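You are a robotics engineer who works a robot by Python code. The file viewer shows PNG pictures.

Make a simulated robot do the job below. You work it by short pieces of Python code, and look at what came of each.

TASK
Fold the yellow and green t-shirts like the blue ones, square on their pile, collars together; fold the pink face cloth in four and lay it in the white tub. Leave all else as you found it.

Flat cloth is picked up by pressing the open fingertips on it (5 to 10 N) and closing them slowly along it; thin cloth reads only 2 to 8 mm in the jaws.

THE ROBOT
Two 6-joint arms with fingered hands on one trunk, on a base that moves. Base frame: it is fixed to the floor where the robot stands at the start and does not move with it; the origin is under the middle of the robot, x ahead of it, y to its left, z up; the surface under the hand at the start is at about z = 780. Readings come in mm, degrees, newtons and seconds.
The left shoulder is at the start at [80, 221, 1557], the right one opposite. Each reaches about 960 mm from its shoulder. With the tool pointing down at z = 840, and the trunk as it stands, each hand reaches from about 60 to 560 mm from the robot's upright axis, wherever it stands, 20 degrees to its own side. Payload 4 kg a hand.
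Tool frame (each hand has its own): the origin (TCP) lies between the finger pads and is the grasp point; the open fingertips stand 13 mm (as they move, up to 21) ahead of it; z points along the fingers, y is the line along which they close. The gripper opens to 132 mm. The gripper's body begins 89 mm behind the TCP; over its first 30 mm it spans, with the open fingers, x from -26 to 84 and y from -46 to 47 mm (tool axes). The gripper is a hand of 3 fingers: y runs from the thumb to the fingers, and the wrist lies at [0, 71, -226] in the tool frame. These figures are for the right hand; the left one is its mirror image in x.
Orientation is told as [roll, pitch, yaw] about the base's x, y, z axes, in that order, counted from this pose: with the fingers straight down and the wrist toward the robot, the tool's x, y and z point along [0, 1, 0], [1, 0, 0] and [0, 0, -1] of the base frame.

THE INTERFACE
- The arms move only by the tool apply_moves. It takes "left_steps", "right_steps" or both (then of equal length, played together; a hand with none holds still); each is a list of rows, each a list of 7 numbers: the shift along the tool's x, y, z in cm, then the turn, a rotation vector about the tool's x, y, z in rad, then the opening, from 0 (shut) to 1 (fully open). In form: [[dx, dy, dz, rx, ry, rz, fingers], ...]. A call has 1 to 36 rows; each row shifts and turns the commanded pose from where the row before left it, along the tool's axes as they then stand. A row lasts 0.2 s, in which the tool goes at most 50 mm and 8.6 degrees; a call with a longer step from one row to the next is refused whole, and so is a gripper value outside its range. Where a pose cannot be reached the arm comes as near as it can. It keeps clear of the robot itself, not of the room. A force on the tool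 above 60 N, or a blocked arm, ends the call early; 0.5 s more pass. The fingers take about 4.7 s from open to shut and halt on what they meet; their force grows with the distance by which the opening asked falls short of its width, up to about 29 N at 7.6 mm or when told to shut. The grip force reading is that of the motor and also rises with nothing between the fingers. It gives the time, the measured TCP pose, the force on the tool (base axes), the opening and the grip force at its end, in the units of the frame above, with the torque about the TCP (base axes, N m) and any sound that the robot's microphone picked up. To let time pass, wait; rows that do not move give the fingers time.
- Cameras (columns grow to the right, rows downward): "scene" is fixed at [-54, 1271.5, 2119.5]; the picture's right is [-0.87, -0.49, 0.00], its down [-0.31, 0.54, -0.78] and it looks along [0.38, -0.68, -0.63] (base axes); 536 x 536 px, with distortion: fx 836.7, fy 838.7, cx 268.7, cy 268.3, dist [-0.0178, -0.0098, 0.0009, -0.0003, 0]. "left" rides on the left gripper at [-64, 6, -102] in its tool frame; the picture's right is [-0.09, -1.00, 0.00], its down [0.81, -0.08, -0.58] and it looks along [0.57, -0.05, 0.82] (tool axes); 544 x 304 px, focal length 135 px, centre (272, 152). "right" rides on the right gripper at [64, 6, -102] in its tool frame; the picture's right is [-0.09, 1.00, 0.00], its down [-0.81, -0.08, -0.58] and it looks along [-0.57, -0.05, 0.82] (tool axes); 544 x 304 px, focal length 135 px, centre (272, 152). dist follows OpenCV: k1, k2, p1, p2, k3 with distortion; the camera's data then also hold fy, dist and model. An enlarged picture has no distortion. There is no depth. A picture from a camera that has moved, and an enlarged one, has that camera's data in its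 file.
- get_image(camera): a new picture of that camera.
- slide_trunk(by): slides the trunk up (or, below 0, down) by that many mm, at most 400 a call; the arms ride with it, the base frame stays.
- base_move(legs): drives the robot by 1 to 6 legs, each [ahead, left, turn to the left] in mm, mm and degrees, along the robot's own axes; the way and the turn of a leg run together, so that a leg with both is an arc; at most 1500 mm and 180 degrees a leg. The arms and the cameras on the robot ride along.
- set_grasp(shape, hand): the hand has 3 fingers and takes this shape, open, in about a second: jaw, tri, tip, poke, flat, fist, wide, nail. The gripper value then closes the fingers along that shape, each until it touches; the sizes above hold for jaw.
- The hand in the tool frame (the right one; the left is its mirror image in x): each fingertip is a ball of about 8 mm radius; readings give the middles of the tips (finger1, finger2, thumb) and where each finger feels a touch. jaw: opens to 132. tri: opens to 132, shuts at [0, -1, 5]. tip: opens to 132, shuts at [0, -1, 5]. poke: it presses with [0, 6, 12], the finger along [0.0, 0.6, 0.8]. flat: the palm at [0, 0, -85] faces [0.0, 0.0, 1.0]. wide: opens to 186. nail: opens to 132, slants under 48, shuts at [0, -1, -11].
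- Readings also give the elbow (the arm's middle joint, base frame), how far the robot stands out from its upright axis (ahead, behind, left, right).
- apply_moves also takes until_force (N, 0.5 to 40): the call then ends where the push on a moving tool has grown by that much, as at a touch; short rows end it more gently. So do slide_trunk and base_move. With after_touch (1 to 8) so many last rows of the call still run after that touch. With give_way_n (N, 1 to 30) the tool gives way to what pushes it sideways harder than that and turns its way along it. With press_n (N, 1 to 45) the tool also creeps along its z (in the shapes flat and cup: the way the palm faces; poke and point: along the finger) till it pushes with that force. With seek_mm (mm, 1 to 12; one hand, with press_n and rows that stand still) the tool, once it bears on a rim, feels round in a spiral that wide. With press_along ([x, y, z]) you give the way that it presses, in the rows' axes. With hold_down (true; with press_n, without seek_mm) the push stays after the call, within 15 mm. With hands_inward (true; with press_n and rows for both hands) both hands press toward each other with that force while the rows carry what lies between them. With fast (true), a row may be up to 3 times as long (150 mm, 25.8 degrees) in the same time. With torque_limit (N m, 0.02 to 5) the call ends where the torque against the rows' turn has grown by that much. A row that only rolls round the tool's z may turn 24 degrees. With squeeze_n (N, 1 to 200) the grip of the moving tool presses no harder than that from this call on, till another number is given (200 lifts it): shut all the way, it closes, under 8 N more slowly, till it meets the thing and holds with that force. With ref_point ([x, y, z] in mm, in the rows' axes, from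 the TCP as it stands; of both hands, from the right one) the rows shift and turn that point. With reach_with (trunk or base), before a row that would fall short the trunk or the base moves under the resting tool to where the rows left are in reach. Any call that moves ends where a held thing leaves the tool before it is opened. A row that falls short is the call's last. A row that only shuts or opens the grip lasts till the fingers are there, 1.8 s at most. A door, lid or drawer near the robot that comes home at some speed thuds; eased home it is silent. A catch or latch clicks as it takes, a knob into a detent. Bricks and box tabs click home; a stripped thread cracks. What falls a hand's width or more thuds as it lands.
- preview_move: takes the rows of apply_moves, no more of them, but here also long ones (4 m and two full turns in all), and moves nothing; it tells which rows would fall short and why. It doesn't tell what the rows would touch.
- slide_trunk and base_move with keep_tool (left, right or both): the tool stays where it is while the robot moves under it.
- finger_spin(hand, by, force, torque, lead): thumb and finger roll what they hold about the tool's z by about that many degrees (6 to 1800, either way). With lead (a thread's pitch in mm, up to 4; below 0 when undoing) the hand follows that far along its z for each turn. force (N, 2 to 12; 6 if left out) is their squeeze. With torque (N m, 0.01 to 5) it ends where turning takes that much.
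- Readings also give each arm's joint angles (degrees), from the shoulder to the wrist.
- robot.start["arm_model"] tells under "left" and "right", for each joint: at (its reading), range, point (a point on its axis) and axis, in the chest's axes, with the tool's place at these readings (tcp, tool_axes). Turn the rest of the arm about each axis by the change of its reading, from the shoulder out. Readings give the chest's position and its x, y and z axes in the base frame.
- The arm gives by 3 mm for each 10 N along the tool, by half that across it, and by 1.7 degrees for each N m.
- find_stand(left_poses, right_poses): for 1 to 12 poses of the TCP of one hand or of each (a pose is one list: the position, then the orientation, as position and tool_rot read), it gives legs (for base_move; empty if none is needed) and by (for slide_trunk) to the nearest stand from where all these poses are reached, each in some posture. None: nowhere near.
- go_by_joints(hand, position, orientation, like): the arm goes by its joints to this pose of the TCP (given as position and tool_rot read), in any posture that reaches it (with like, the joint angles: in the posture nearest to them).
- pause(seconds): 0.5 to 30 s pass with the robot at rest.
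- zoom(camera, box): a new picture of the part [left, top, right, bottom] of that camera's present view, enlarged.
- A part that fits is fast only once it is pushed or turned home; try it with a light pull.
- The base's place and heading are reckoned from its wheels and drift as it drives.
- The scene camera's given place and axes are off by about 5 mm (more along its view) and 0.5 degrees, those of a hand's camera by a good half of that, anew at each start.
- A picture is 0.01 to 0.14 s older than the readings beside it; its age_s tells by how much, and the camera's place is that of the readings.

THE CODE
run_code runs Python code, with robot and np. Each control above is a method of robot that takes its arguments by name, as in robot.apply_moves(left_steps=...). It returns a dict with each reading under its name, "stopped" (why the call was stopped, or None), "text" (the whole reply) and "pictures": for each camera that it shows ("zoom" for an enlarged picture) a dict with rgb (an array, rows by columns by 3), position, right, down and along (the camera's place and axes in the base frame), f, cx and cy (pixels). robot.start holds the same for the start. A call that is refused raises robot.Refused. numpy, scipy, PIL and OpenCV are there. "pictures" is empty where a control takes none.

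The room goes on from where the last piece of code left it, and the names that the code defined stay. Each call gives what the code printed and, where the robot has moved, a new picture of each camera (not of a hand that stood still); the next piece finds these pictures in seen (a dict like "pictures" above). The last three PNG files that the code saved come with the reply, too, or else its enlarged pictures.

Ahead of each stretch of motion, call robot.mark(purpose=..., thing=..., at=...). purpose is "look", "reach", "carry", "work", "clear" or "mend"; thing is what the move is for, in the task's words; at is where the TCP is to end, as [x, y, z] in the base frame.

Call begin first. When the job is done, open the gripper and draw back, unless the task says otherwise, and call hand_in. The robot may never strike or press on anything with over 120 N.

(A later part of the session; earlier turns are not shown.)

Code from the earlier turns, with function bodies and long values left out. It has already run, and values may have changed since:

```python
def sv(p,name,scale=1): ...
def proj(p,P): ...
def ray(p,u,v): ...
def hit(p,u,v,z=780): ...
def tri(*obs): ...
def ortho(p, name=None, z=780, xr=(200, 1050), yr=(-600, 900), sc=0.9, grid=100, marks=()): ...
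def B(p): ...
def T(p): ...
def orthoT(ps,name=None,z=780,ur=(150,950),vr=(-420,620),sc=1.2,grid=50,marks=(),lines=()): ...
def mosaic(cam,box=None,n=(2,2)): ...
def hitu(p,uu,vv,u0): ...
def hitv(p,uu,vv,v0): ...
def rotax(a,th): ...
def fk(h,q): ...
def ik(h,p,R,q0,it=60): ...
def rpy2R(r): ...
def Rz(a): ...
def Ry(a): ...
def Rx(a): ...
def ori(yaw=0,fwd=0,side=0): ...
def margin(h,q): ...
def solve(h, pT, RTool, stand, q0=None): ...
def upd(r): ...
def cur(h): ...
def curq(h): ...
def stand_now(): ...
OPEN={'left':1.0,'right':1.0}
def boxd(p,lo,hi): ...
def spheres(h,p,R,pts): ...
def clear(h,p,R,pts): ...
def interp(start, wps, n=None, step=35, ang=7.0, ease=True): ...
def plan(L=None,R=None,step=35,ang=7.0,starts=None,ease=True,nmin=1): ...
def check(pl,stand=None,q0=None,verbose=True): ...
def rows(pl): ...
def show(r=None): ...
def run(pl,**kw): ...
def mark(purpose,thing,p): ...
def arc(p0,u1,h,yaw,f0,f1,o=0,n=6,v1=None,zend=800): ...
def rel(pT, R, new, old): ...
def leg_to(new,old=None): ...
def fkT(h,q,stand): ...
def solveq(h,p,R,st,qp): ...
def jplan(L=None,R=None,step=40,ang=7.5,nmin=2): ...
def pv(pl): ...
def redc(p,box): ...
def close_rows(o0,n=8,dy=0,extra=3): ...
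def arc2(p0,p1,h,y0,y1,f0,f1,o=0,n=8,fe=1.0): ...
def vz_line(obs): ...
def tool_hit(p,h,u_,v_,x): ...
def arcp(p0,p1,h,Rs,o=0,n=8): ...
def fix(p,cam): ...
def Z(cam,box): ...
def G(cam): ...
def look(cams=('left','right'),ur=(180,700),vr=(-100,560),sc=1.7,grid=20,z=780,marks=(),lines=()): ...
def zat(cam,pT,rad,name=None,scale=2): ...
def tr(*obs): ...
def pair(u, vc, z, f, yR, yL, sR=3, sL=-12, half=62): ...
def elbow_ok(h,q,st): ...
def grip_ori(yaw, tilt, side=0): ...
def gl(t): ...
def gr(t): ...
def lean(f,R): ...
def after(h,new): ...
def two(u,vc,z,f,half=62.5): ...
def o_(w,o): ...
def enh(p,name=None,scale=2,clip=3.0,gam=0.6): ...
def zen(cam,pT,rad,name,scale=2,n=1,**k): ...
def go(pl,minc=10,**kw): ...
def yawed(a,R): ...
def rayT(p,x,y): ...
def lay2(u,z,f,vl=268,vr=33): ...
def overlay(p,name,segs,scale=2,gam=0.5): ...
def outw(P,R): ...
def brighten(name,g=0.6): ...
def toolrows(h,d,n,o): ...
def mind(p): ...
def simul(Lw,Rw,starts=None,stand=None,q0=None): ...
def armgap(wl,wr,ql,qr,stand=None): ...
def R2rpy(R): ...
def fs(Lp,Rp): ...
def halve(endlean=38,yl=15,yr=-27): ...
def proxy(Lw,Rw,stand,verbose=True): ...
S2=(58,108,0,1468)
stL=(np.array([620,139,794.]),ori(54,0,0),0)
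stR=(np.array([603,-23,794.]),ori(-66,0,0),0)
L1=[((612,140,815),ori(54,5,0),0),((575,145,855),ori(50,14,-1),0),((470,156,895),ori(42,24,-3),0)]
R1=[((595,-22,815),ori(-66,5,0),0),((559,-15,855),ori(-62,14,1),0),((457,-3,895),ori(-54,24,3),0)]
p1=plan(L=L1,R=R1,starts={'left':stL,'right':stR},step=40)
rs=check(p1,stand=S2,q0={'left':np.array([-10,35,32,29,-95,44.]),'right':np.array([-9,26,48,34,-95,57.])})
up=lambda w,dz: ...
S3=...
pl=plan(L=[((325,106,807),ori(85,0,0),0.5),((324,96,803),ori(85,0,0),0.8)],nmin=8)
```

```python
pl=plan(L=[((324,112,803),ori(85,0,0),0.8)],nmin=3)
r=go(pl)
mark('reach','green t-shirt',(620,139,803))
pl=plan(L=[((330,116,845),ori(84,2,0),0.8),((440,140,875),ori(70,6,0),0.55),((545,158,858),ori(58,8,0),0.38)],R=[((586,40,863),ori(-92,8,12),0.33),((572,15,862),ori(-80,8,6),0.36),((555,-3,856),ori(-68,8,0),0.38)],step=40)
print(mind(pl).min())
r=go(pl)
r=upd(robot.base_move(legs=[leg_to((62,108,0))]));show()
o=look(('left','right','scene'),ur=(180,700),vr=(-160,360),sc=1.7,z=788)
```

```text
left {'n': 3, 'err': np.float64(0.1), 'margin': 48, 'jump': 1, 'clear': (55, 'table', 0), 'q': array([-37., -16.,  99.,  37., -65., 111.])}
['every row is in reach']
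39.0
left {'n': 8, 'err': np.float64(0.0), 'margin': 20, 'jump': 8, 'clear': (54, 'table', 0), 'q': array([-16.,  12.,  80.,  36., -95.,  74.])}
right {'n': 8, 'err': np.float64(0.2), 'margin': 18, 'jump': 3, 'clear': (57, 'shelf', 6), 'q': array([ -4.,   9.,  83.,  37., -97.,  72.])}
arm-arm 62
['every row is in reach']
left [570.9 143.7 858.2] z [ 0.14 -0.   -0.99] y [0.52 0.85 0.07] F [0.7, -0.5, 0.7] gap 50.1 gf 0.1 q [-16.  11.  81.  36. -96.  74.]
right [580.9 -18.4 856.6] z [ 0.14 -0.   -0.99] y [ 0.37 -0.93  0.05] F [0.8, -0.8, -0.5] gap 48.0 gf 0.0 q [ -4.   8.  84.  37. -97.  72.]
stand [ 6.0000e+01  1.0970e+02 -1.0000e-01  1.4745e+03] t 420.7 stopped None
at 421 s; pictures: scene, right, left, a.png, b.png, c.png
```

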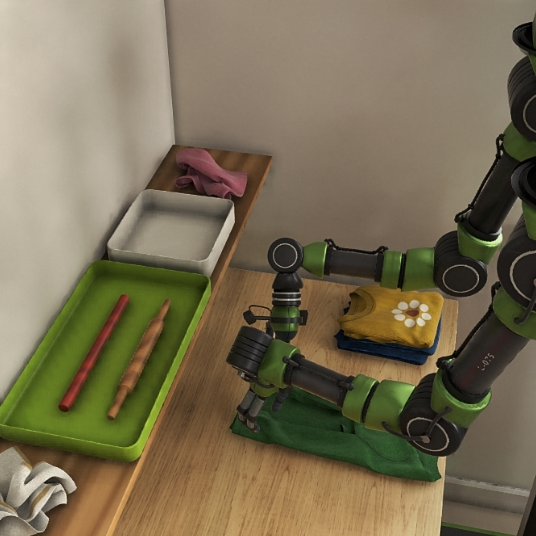

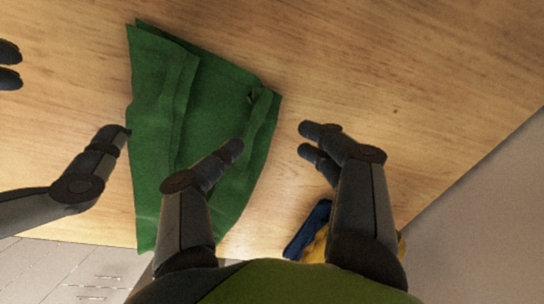

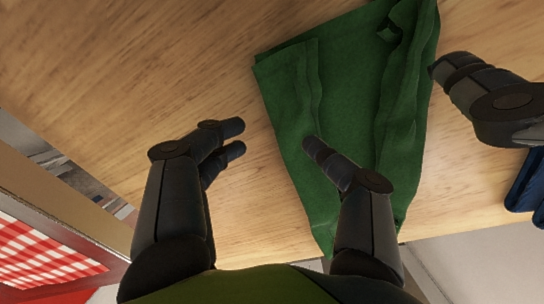

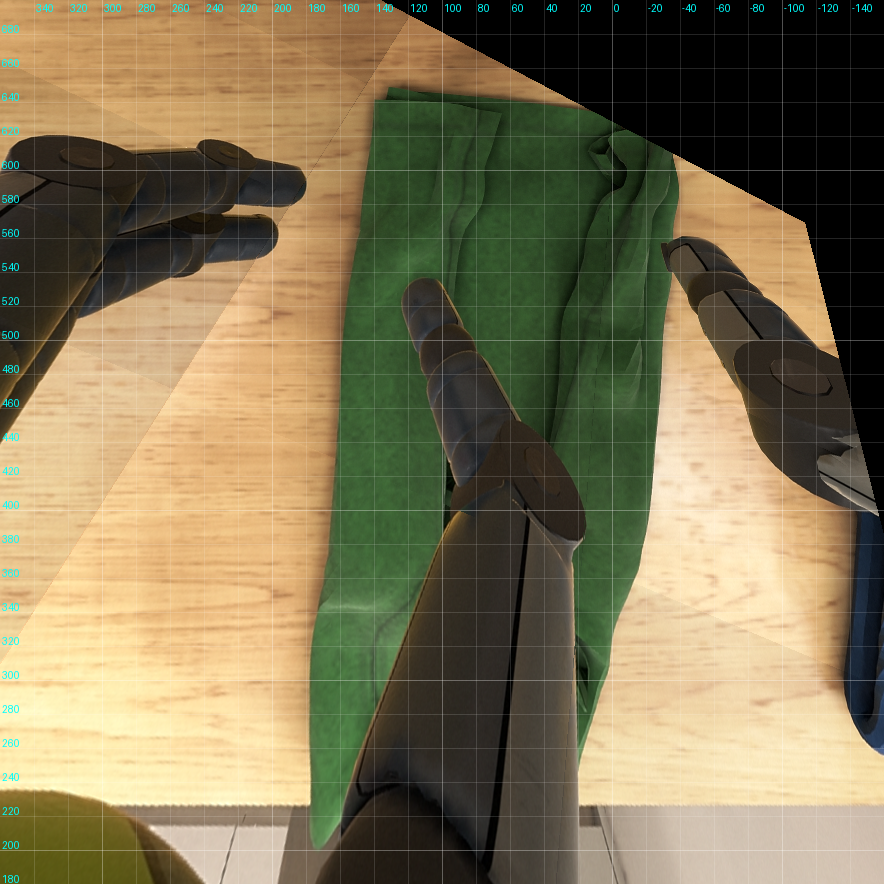

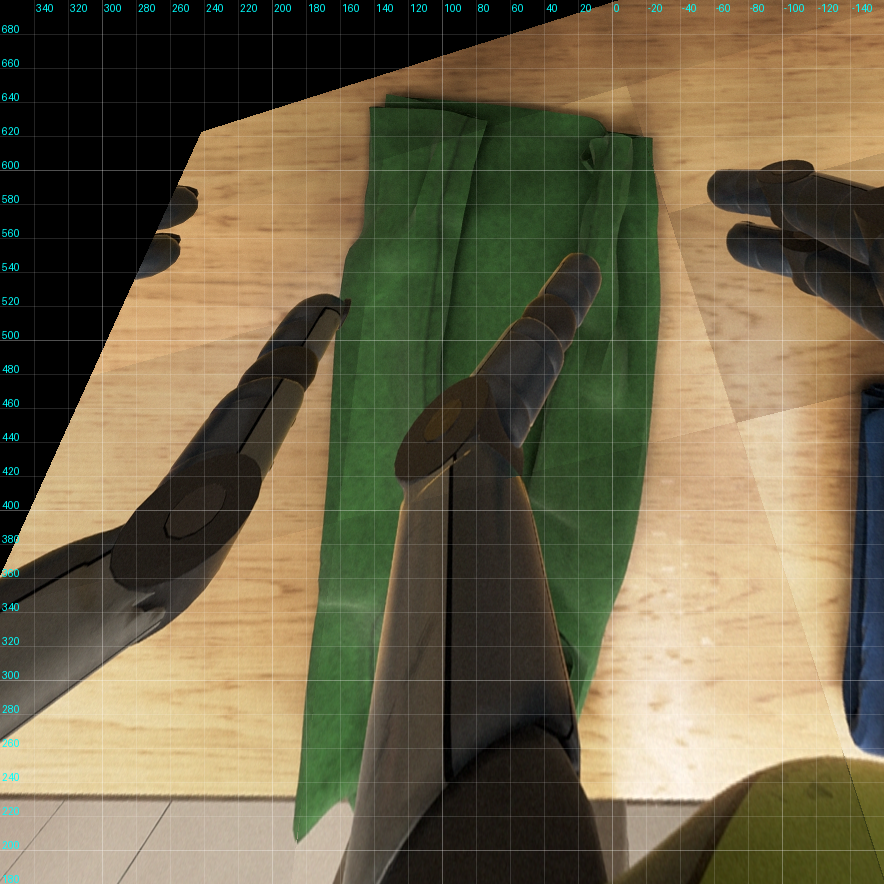

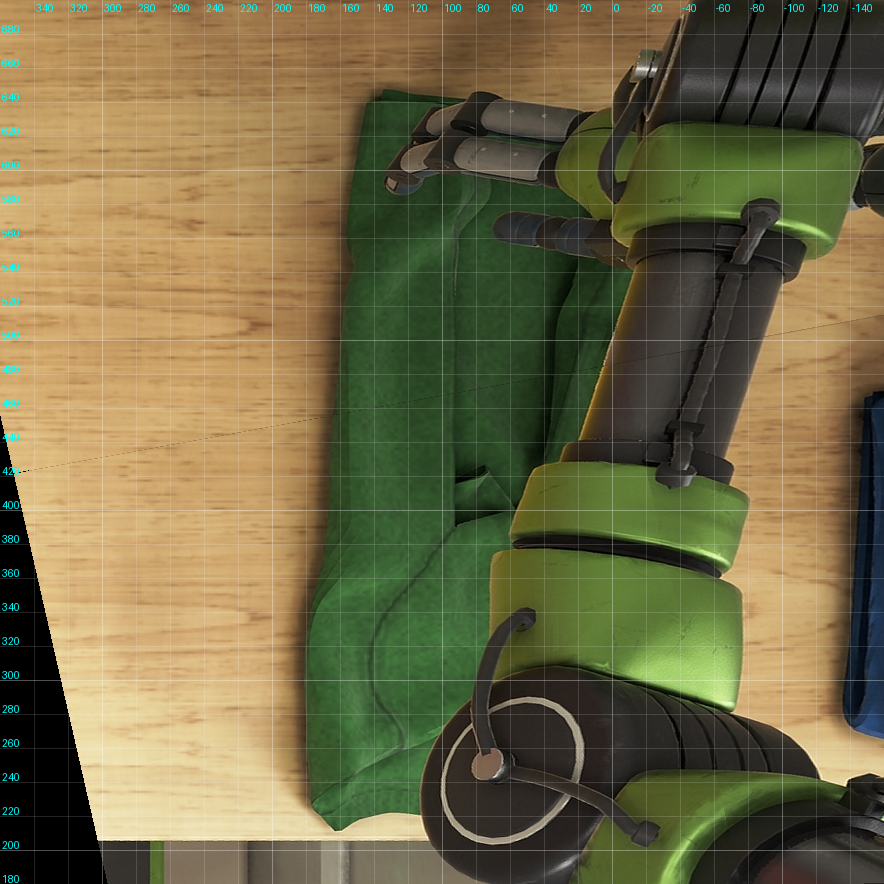

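```python
for yl,t,pu in ((54,3,630),(58,3,628),(62,3,626)):
    Lw=[((600,140,835),grip_ori(yl,-3),0.32),((pu,136,804),grip_ori(yl,t),0.3)]
    Rw=[((596,-22,835),grip_ori(-66,-2),0.32),((607,-24,804),grip_ori(-66,4),0.3)]
    pl,rs=simul(Lw,Rw)
```

```text
left {'n': 5, 'err': np.float64(0.2), 'margin': 19, 'jump': 14, 'clear': (-3, 'shelf', 2), 'q': array([-13.,  37.,  29.,  39., -87.,  58.])}
right {'n': 5, 'err': np.float64(0.0), 'margin': 16, 'jump': 8, 'clear': (6, 'shelf', 2), 'q': array([ -1.,  23.,  53.,  40., -95.,  64.])}
arm-arm 58
mind 40.0
left {'n': 5, 'err': np.float64(0.1), 'margin': 20, 'jump': 12, 'clear': (-1, 'shelf', 3), 'q': array([-13.,  34.,  34.,  40., -86.,  62.])}
right {'n': 5, 'err': np.float64(0.0), 'margin': 16, 'jump': 8, 'clear': (7, 'shelf', 3), 'q': array([ -1.,  23.,  53.,  40., -95.,  64.])}
arm-arm 61
mind 39.0
left {'n': 5, 'err': np.float64(0.1), 'margin': 20, 'jump': 11, 'clear': (0, 'shelf', 3), 'q': array([-13.,  32.,  39.,  41., -85.,  66.])}
right {'n': 5, 'err': np.float64(0.0), 'margin': 16, 'jump': 8, 'clear': (7, 'shelf', 3), 'q': array([ -1.,  23.,  53.,  40., -95.,  64.])}
arm-arm 64
mind 37.0
at 421 s; pictures: none, as the robot has not moved
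```

```python
Lw=[((604,141,832),ori(58,9,0),0.32),((624,137,818),ori(58,5,0),0.3),((628,136,804),grip_ori(58,3),0.3)]
Rw=[((596,-21,834),ori(-67,8,0),0.33),((605,-23,818),ori(-66,3,0),0.3),((607,-24,804),grip_ori(-66,4),0.3)]
pl=plan(L=Lw,R=Rw,step=15);rs=check(pl)
if min(rs[h]['clear'][0] for h in ('left','right'))>=12:
    r=go(pl);show()
    z1=zen('left',(630,135,790),60,'a.png',2,n=2)
    z3=zen('right',(608,-22,790),60,'c.png',2,n=2)
```

```text
left {'n': 7, 'err': np.float64(0.1), 'margin': 20, 'jump': 12, 'clear': (6, 'shelf', 5), 'q': array([-13.,  34.,  34.,  40., -86.,  62.])}
right {'n': 7, 'err': np.float64(0.2), 'margin': 18, 'jump': 8, 'clear': (17, 'shelf', 5), 'q': array([ -1.,  23.,  53.,  40., -95.,  64.])}
arm-arm 66
at 421 s; pictures: none, as the robot has not moved
```

```python
for yl,t in ((62,2),(66,2)):
    Lw=[((606,141,830),ori(yl,11,0),0.32),((624,137,814),ori(yl,7,0),0.3),((626,136,804),ori(yl,1,-t-1),0.3)]
    pl=plan(L=Lw,R=Rw,step=15);rs=check(pl)
    q=curq('left');cl=[]
    for P,R in zip(pl['left'][0],pl['left'][1]):
        q,e,pts=solve('left',P,R,stand_now(),q);cl.append(round(clear('left',P,R,pts)[0]))
    print(cl,np.round(pts[4]))
```

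```text
left {'n': 7, 'err': np.float64(0.1), 'margin': 20, 'jump': 10, 'clear': (15, 'shelf', 5), 'q': array([-13.,  29.,  44.,  41., -85.,  66.])}
right {'n': 7, 'err': np.float64(0.2), 'margin': 18, 'jump': 9, 'clear': (17, 'shelf', 5), 'q': array([ -1.,  23.,  53.,  40., -95.,  64.])}
arm-arm 70
[32, 30, 27, 26, 23, 15, 17, 22] [ 655.  210. 1027.]
left {'n': 7, 'err': np.float64(0.1), 'margin': 20, 'jump': 9, 'clear': (19, 'shelf', 6), 'q': array([-13.,  28.,  46.,  42., -83.,  69.])}
right {'n': 7, 'err': np.float64(0.2), 'margin': 18, 'jump': 9, 'clear': (17, 'shelf', 5), 'q': array([ -1.,  23.,  53.,  40., -95.,  64.])}
arm-arm 70
[32, 31, 29, 30, 27, 19, 19, 23] [ 651.  212. 1026.]
at 421 s; pictures: none, as the robot has not moved
```

```python
Lw=[((606,141,830),ori(64,11,0),0.32),((623,137,814),ori(64,7,0),0.3),((626,137,804),ori(64,1,-3),0.3)]
pl=plan(L=Lw,R=Rw,step=15)
r=go(pl);show()
z1=zen('left',(630,135,790),60,'a.png',2,n=2)
z3=zen('right',(608,-22,790),60,'c.png',2,n=2)
```

```text
left {'n': 7, 'err': np.float64(0.1), 'margin': 20, 'jump': 10, 'clear': (18, 'shelf', 6), 'q': array([-13.,  28.,  45.,  42., -84.,  68.])}
right {'n': 7, 'err': np.float64(0.2), 'margin': 18, 'jump': 9, 'clear': (17, 'shelf', 5), 'q': array([ -1.,  23.,  53.,  40., -95.,  64.])}
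arm-arm 70
['every row is in reach']
left [626.5 136.4 802.9] z [ 0.02 -0.05 -1.  ] y [ 0.44  0.9  -0.04] F [0.3, -0.4, 0.9] gap 40.2 gf 0.1 q [-13.  27.  47.  42. -85.  68.]
right [607.6 -24.4 803.6] z [-0.03  0.06 -1.  ] y [ 0.4  -0.91 -0.07] F [-0.2, 0.2, 1.0] gap 39.6 gf 0.1 q [ -1.  22.  55.  40. -96.  64.]
stand [ 6.0000e+01  1.0970e+02 -1.0000e-01  1.4745e+03] t 422.7 stopped None
at 423 s; pictures: scene, right, left, a.png, c.png
```

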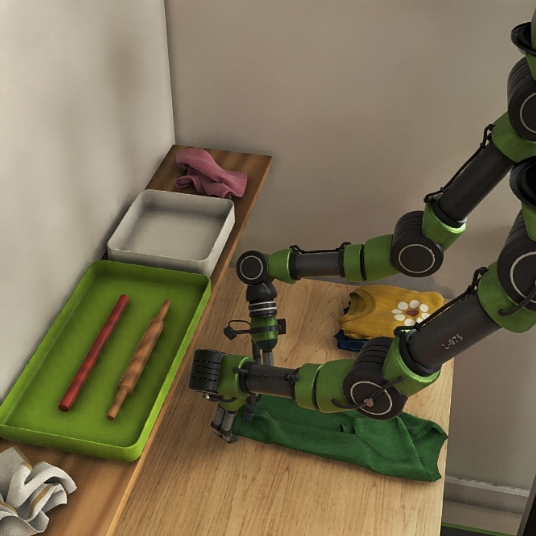

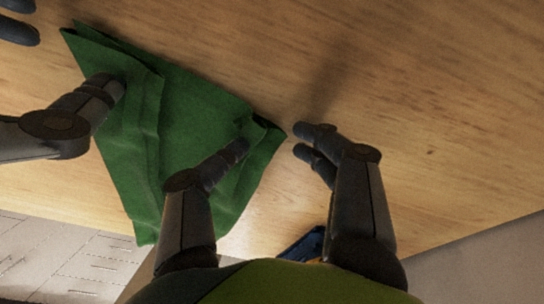

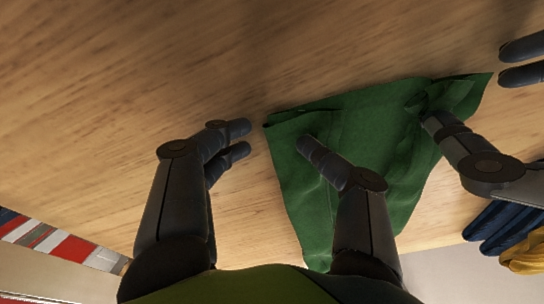

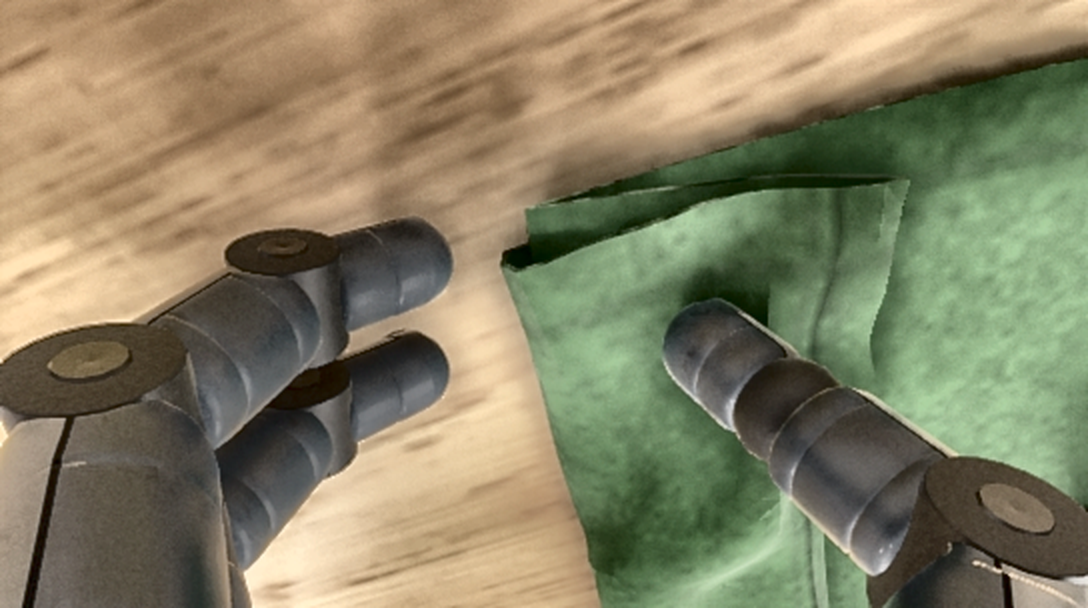

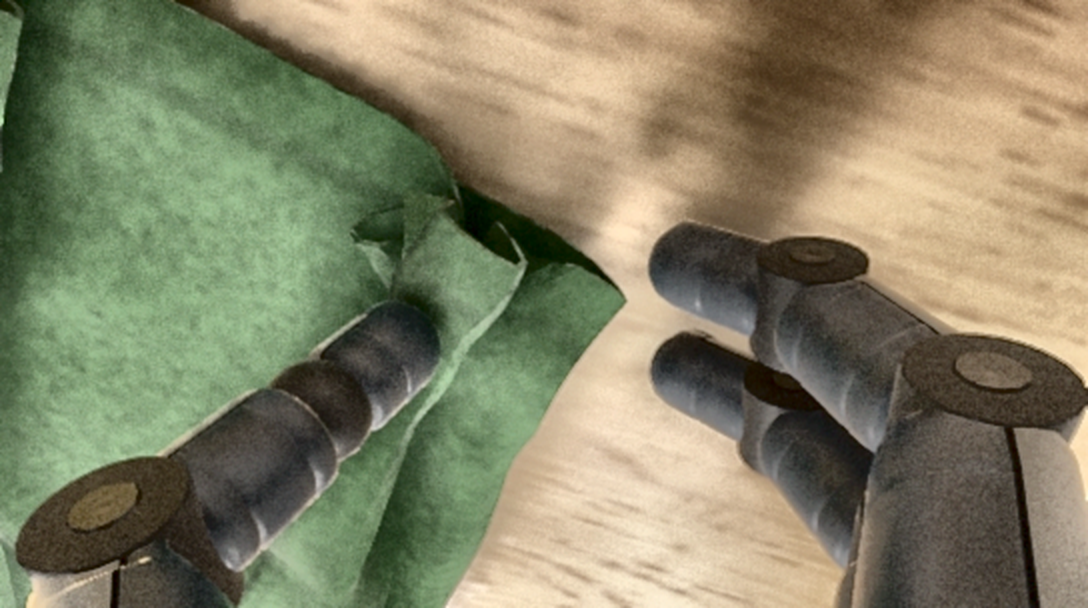

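```python
L=[[0,0,0,0,0,0,.3]]*5+close_rows(.3,9,-9)
R=[[0,0,0,0,0,0,.3]]*5+close_rows(.3,9,-11)
r=upd(robot.apply_moves(left_steps=L,right_steps=R,press_n=7));OPEN['left']=OPEN['right']=0;show()
z1=zen('left',(625,130,790),60,'a.png',2,n=2)
z3=zen('right',(605,-16,790),60,'c.png',2,n=2)
```

```text
left [624.3 127.8 792.8] z [ 0.02 -0.05 -1.  ] y [ 0.44  0.9  -0.04] F [0.2, 1.8, 6.5] gap 10.8 gf 29.0 q [-14.  28.  43.  42. -82.  67.]
right [603.9 -13.8 794.8] z [-0.03  0.06 -1.  ] y [ 0.41 -0.91 -0.07] F [1.6, -2.9, 6.1] gap 10.8 gf 29.2 q [ -2.  22.  54.  40. -94.  64.]
stand [ 6.0000e+01  1.0970e+02 -1.0000e-01  1.4745e+03] t 426.4 stopped None
at 426 s; pictures: scene, right, left, a.png, c.png
```

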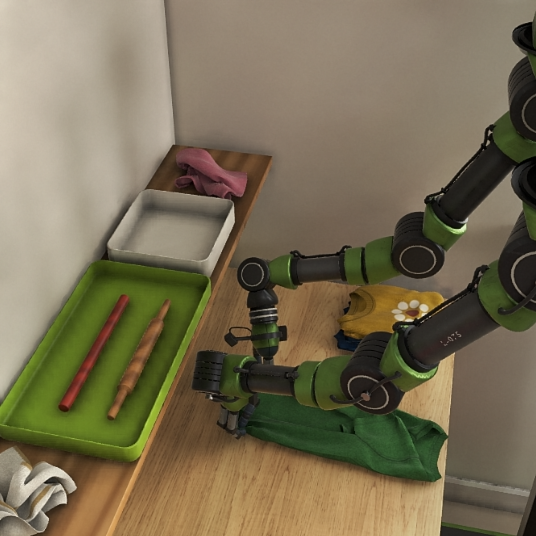

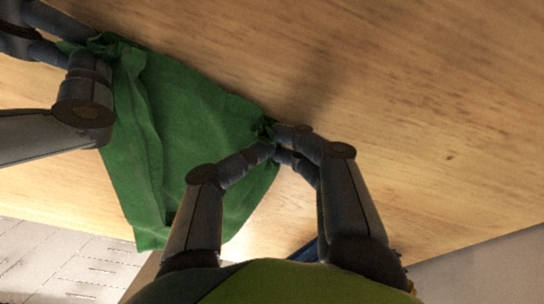

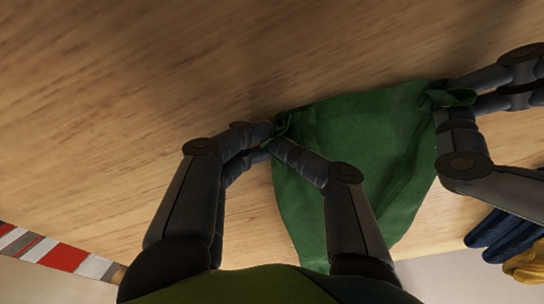

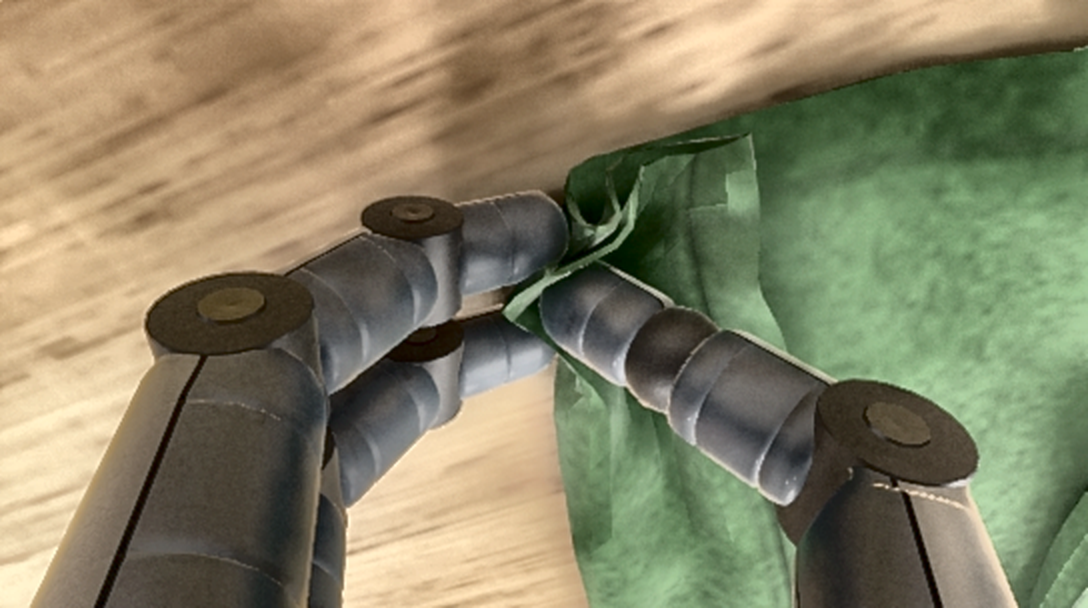

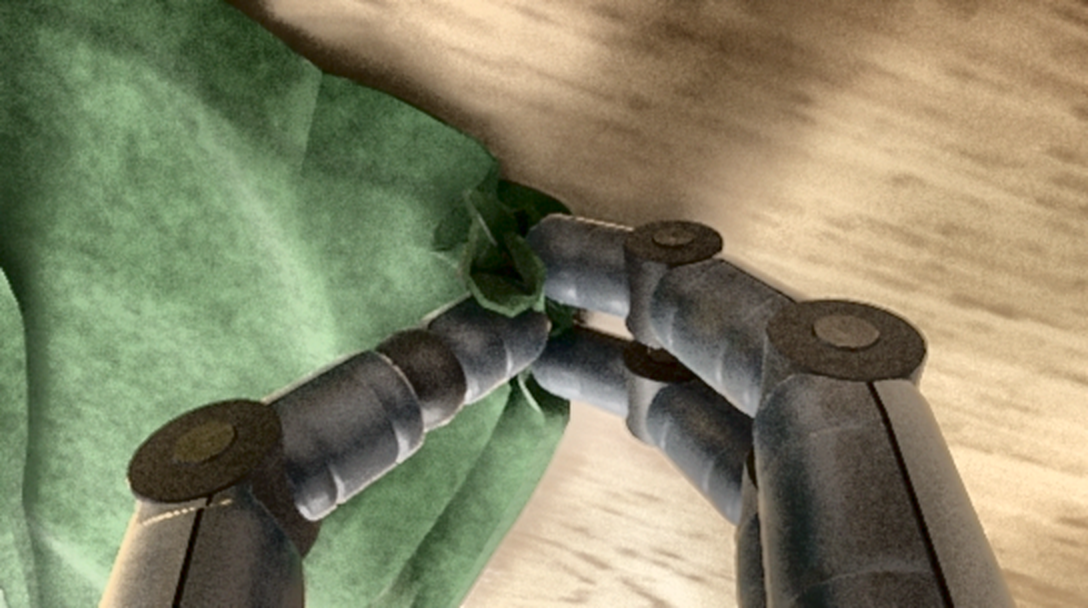

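```python
mark('work','green t-shirt',(241,172,832))
L1=[((615,129,812),ori(63,6,-3),0),((578,134,852),ori(56,15,-3),0),((478,146,897),ori(44,24,-3),0)]
R1=[((595,-13,813),ori(-66,4,3),0),((560,-8,852),ori(-62,15,3),0),((461,4,897),ori(-54,24,3),0)]
pl=plan(L=L1,R=R1,step=28);print(mind(pl))
r=go(pl);show()
z2=zen('scene',(440,80,830),190,'b.png',2,n=2)
```

```text
[48. 48. 49. 50. 51. 44. 39. 34. 31.]
left {'n': 8, 'err': np.float64(0.2), 'margin': 21, 'jump': 15, 'clear': (24, 'shelf', 2), 'q': array([-23., -10., 110.,  30., -94.,  64.])}
right {'n': 8, 'err': np.float64(0.2), 'margin': 20, 'jump': 14, 'clear': (31, 'shelf', 1), 'q': array([-10., -17., 115.,  34., -93.,  61.])}
arm-arm 34
['every row is in reach']
left [477.3 146.6 894.7] z [ 0.41 -0.05 -0.91] y [0.66 0.71 0.25] F [0.5, -0.4, 0.8] gap 10.2 gf 28.8 q [-23. -10. 110.  30. -93.  64.]
right [460.5   3.8 894.6] z [ 0.4   0.05 -0.91] y [ 0.54 -0.82  0.19] F [0.9, -0.8, -0.3] gap 10.2 gf 28.9 q [-10. -18. 115.  34. -93.  60.]
stand [ 6.0000e+01  1.0970e+02 -1.0000e-01  1.4745e+03] t 428.7 stopped None
at 429 s; pictures: scene, right, left, b.png
```

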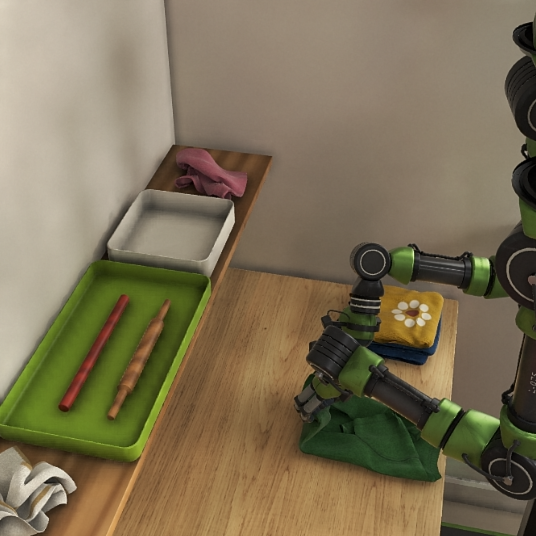

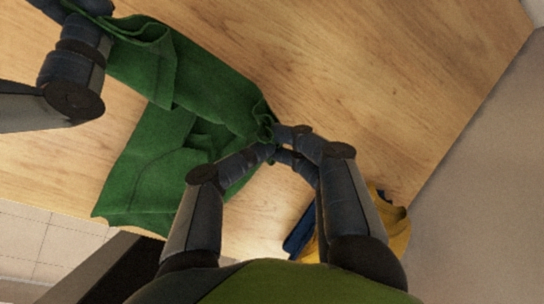

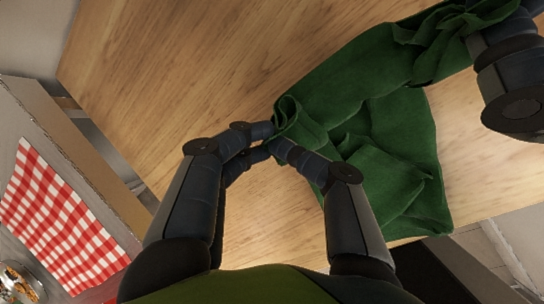

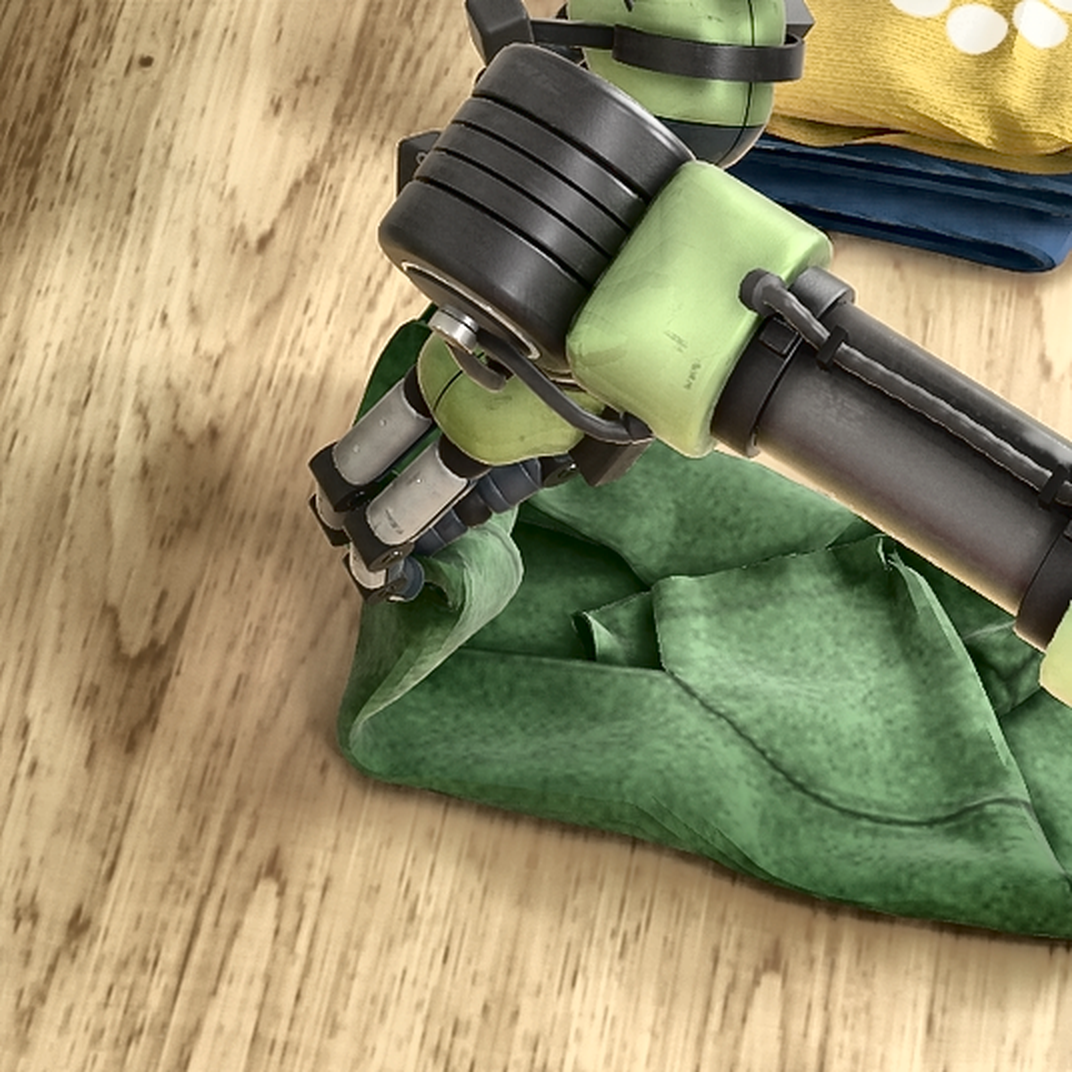

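```python
show()
r=upd(robot.base_move(legs=[leg_to((-6,112,0))]));print(r['stopped'])
r=upd(robot.slide_trunk(by=70));show()
z2=zen('scene',(380,80,860),200,'b.png',2,n=2)
```

```text
left [477.3 146.6 894.7] z [ 0.41 -0.05 -0.91] y [0.66 0.71 0.25] F [0.5, -0.4, 0.8] gap 10.2 gf 28.8 q [-23. -10. 110.  30. -93.  64.]
right [460.5   3.8 894.6] z [ 0.4   0.05 -0.91] y [ 0.54 -0.82  0.19] F [0.9, -0.8, -0.3] gap 10.2 gf 28.9 q [-10. -18. 115.  34. -93.  60.]
stand [ 6.0000e+01  1.0970e+02 -1.0000e-01  1.4745e+03] t 428.7 stopped None
None
left [412.5 148.5 964.4] z [ 0.41 -0.05 -0.91] y [0.66 0.71 0.25] F [0.2, -0.3, -0.1] gap 10.2 gf 29.7 q [-23. -10. 110.  30. -93.  64.]
right [396.1   5.9 964.1] z [ 0.4   0.05 -0.91] y [ 0.54 -0.82  0.19] F [1.4, 0.2, -1.0] gap 10.2 gf 29.1 q [-10. -18. 115.  34. -93.  60.]
stand [-3.0000e+00  1.0800e+02 -2.0000e-01  1.5445e+03] t 432.3 stopped None
at 432 s; pictures: scene, right, left, b.png
```

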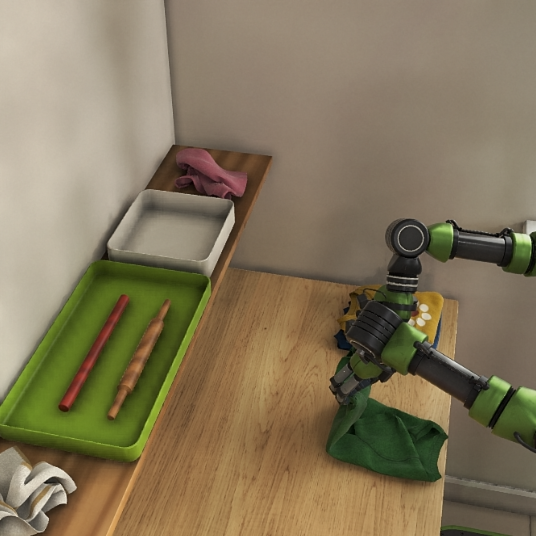

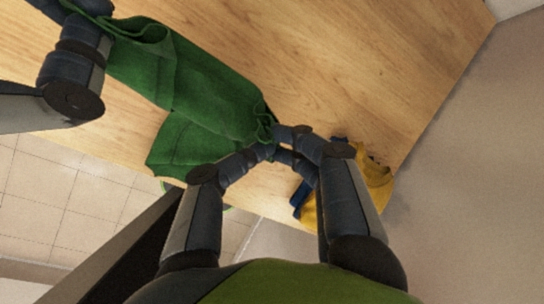

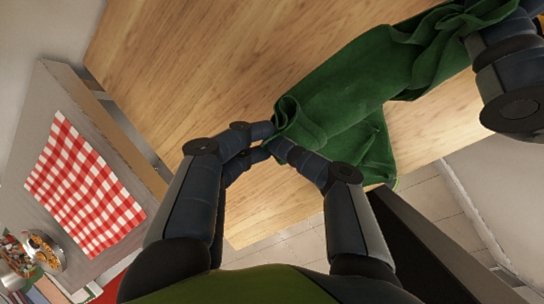

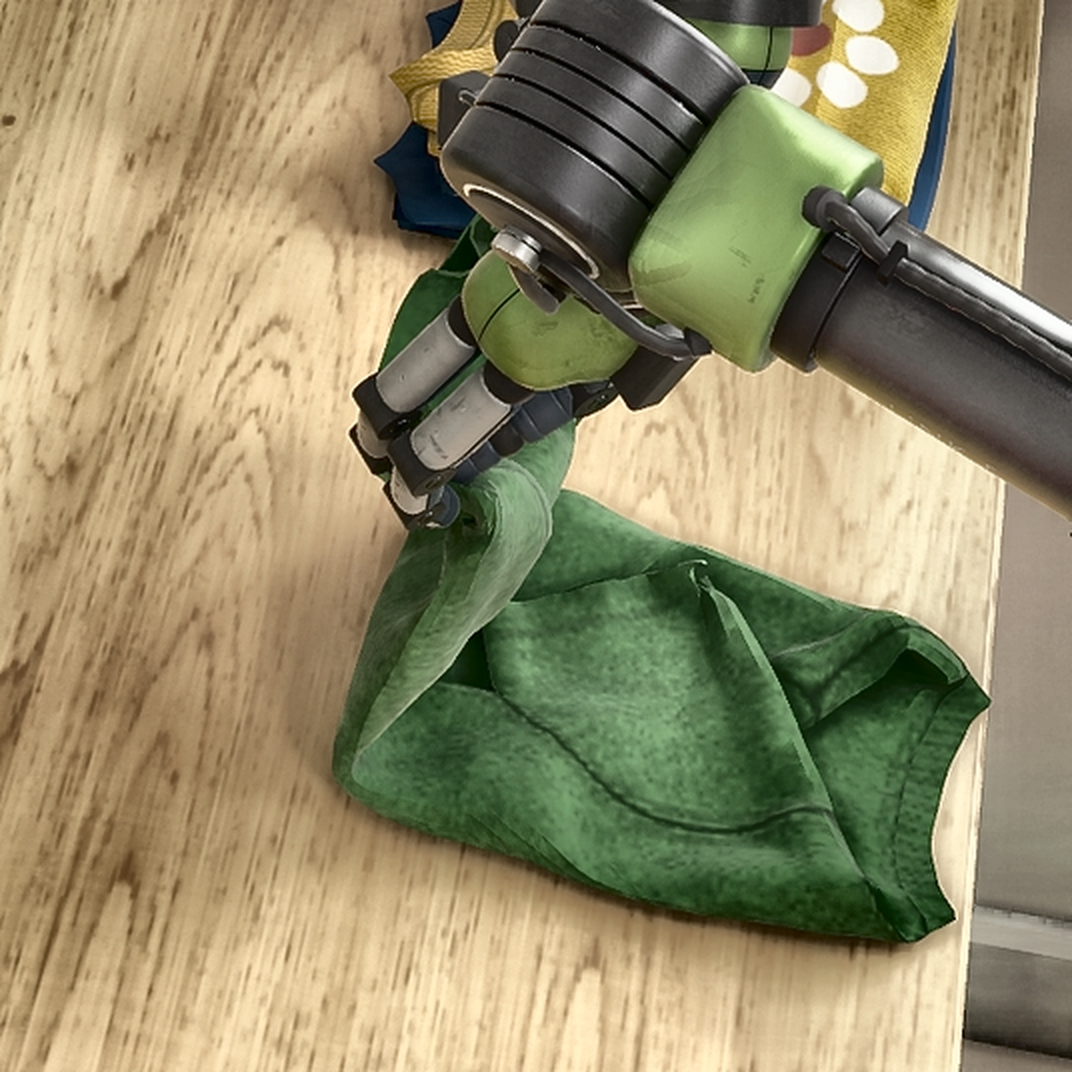

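```python
L2=[((335,160,938),ori(33,32,-5),0),((275,168,878),ori(25,40,-6),0),((250,172,845),ori(22,43,-7),0)]
R2=[((322,16,938),ori(-45,32,5),0),((262,24,878),ori(-37,40,6),0),((238,27,845),ori(-34,43,7),0)]
pl=plan(L=L2,R=R2,step=30);print(mind(pl))
r=go(pl);show()
z2=zen('scene',(320,90,810),150,'c.png',2,n=2)
o=look(('left','right'),ur=(170,520),vr=(-80,260),sc=2.4,z=800)
```

```text
[33. 30. 26. 22. 18. 14. 11. 10. 10.]
left {'n': 8, 'err': np.float64(0.1), 'margin': 22, 'jump': 8, 'clear': (81, 'table', 8), 'q': array([-57., -34., 102.,   9., -48.,  70.])}
right {'n': 8, 'err': np.float64(0.1), 'margin': 23, 'jump': 10, 'clear': (51, 'wallR', 8), 'q': array([-57., -38., 102.,  14., -37.,  74.])}
arm-arm 17
['every row is in reach']
left [250.2 172.4 845.4] z [ 0.68 -0.1  -0.72] y [0.68 0.45 0.58] F [-0.3, 0.1, 1.1] gap 9.6 gf 28.8 q [-58. -34. 102.   9. -48.  70.]
right [238.8  27.1 844.6] z [ 0.68  0.09 -0.73] y [ 0.61 -0.62  0.49] F [1.9, -0.6, -0.9] gap 10.2 gf 29.0 q [-56. -38. 102.  15. -37.  72.]
stand [-3.0000e+00  1.0800e+02 -2.0000e-01  1.5445e+03] t 435.2 stopped None
at 435 s; pictures: scene, right, left, c.png, a.png, b.png
```

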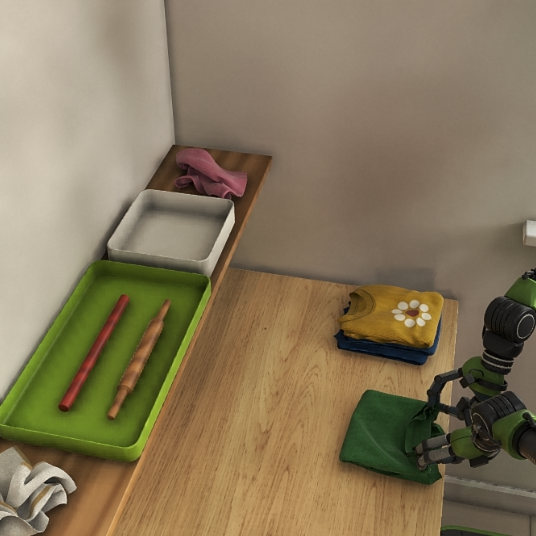

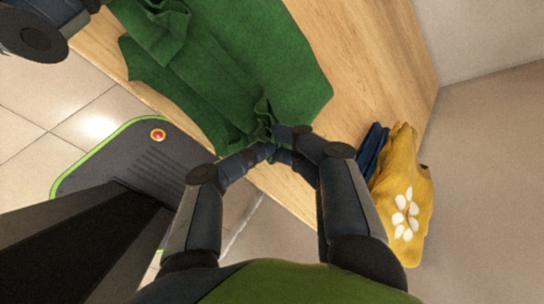

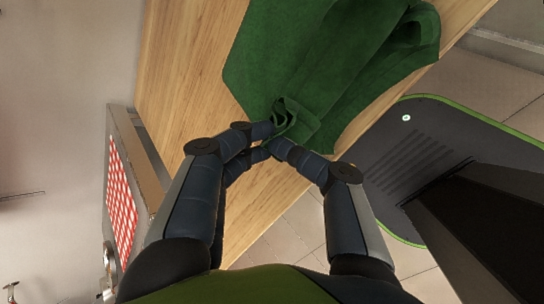

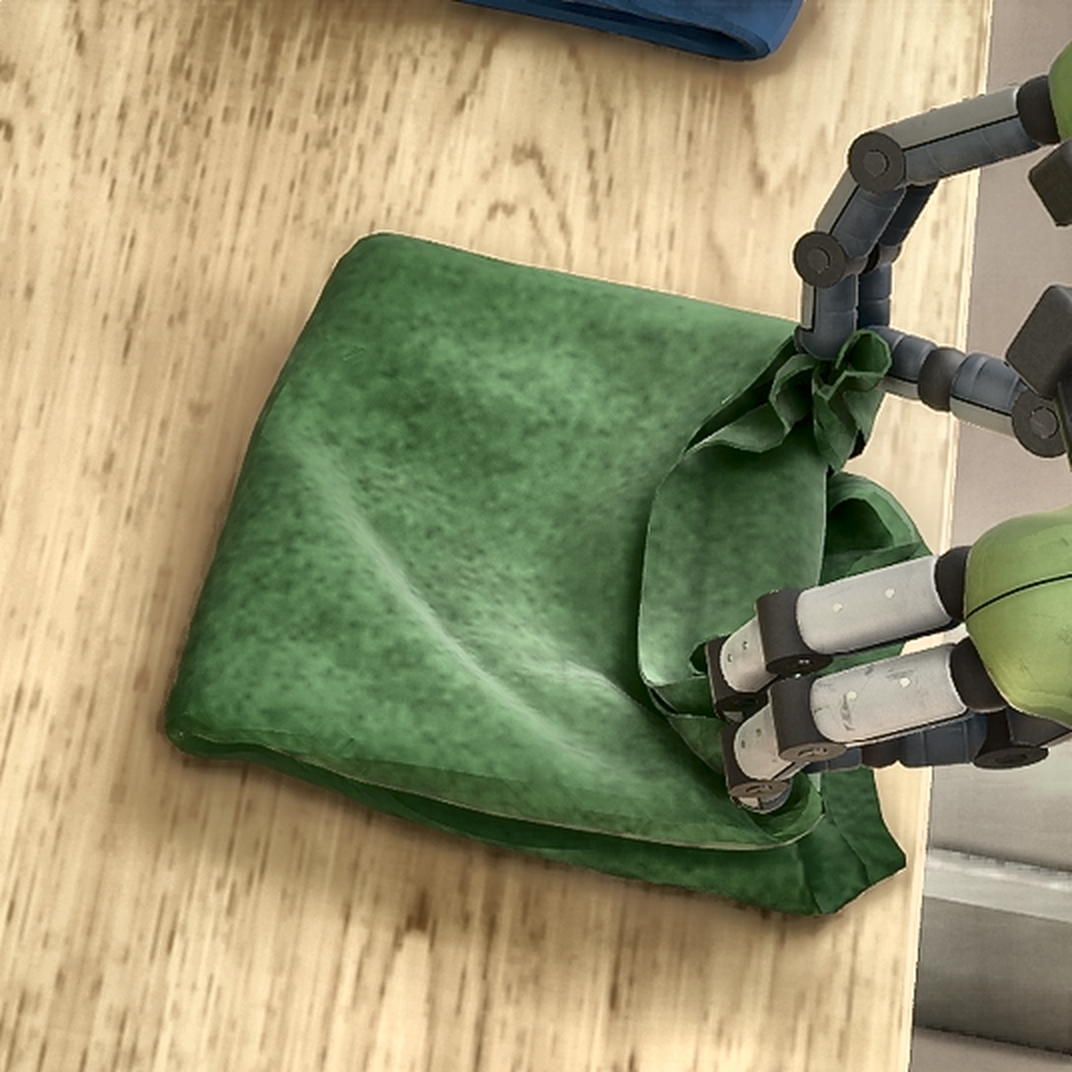

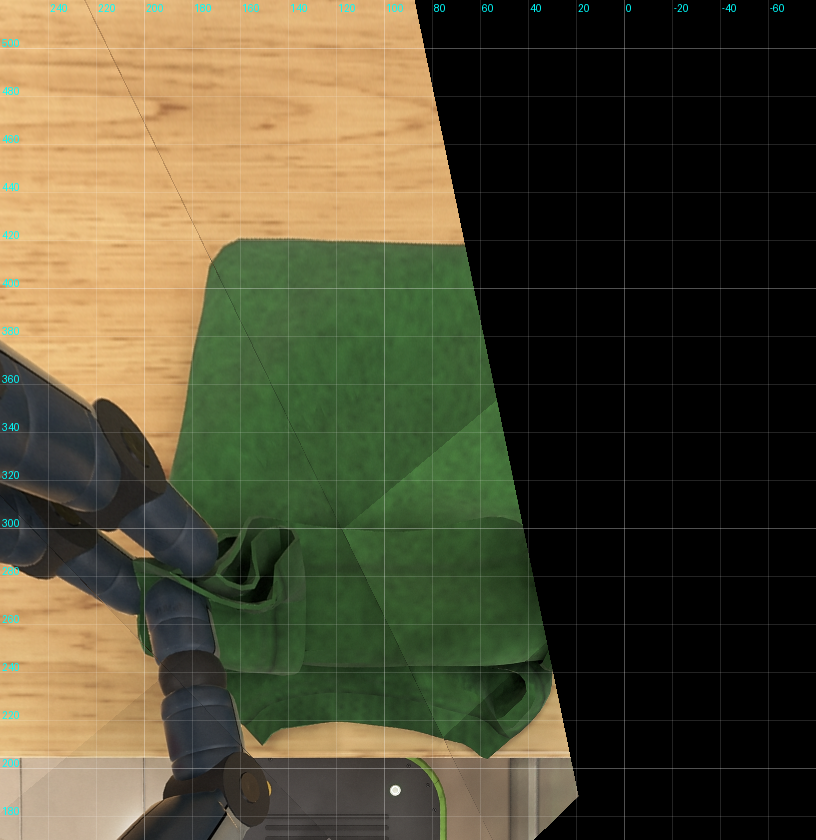

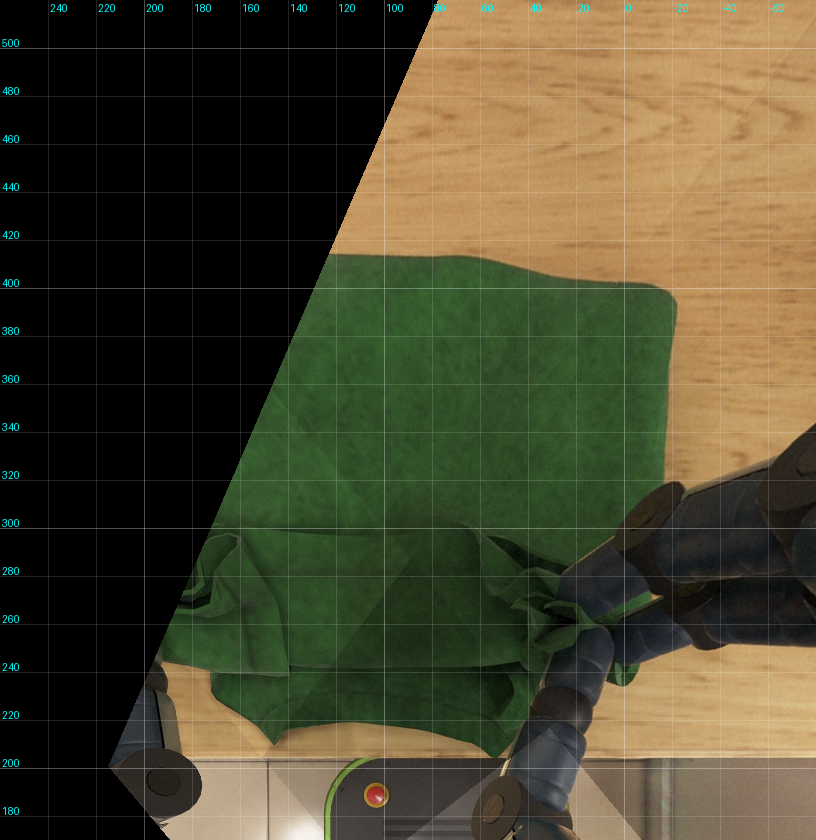

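```python
o=look(('scene',),ur=(170,470),vr=(-80,220),sc=3,z=800)
z1=zen('left',(260,100,830),70,'b.png',2,n=2)
z3=zen('right',(260,90,830),70,'c.png',2,n=2)
```

```text
at 435 s; pictures: a.png, b.png, c.png
```

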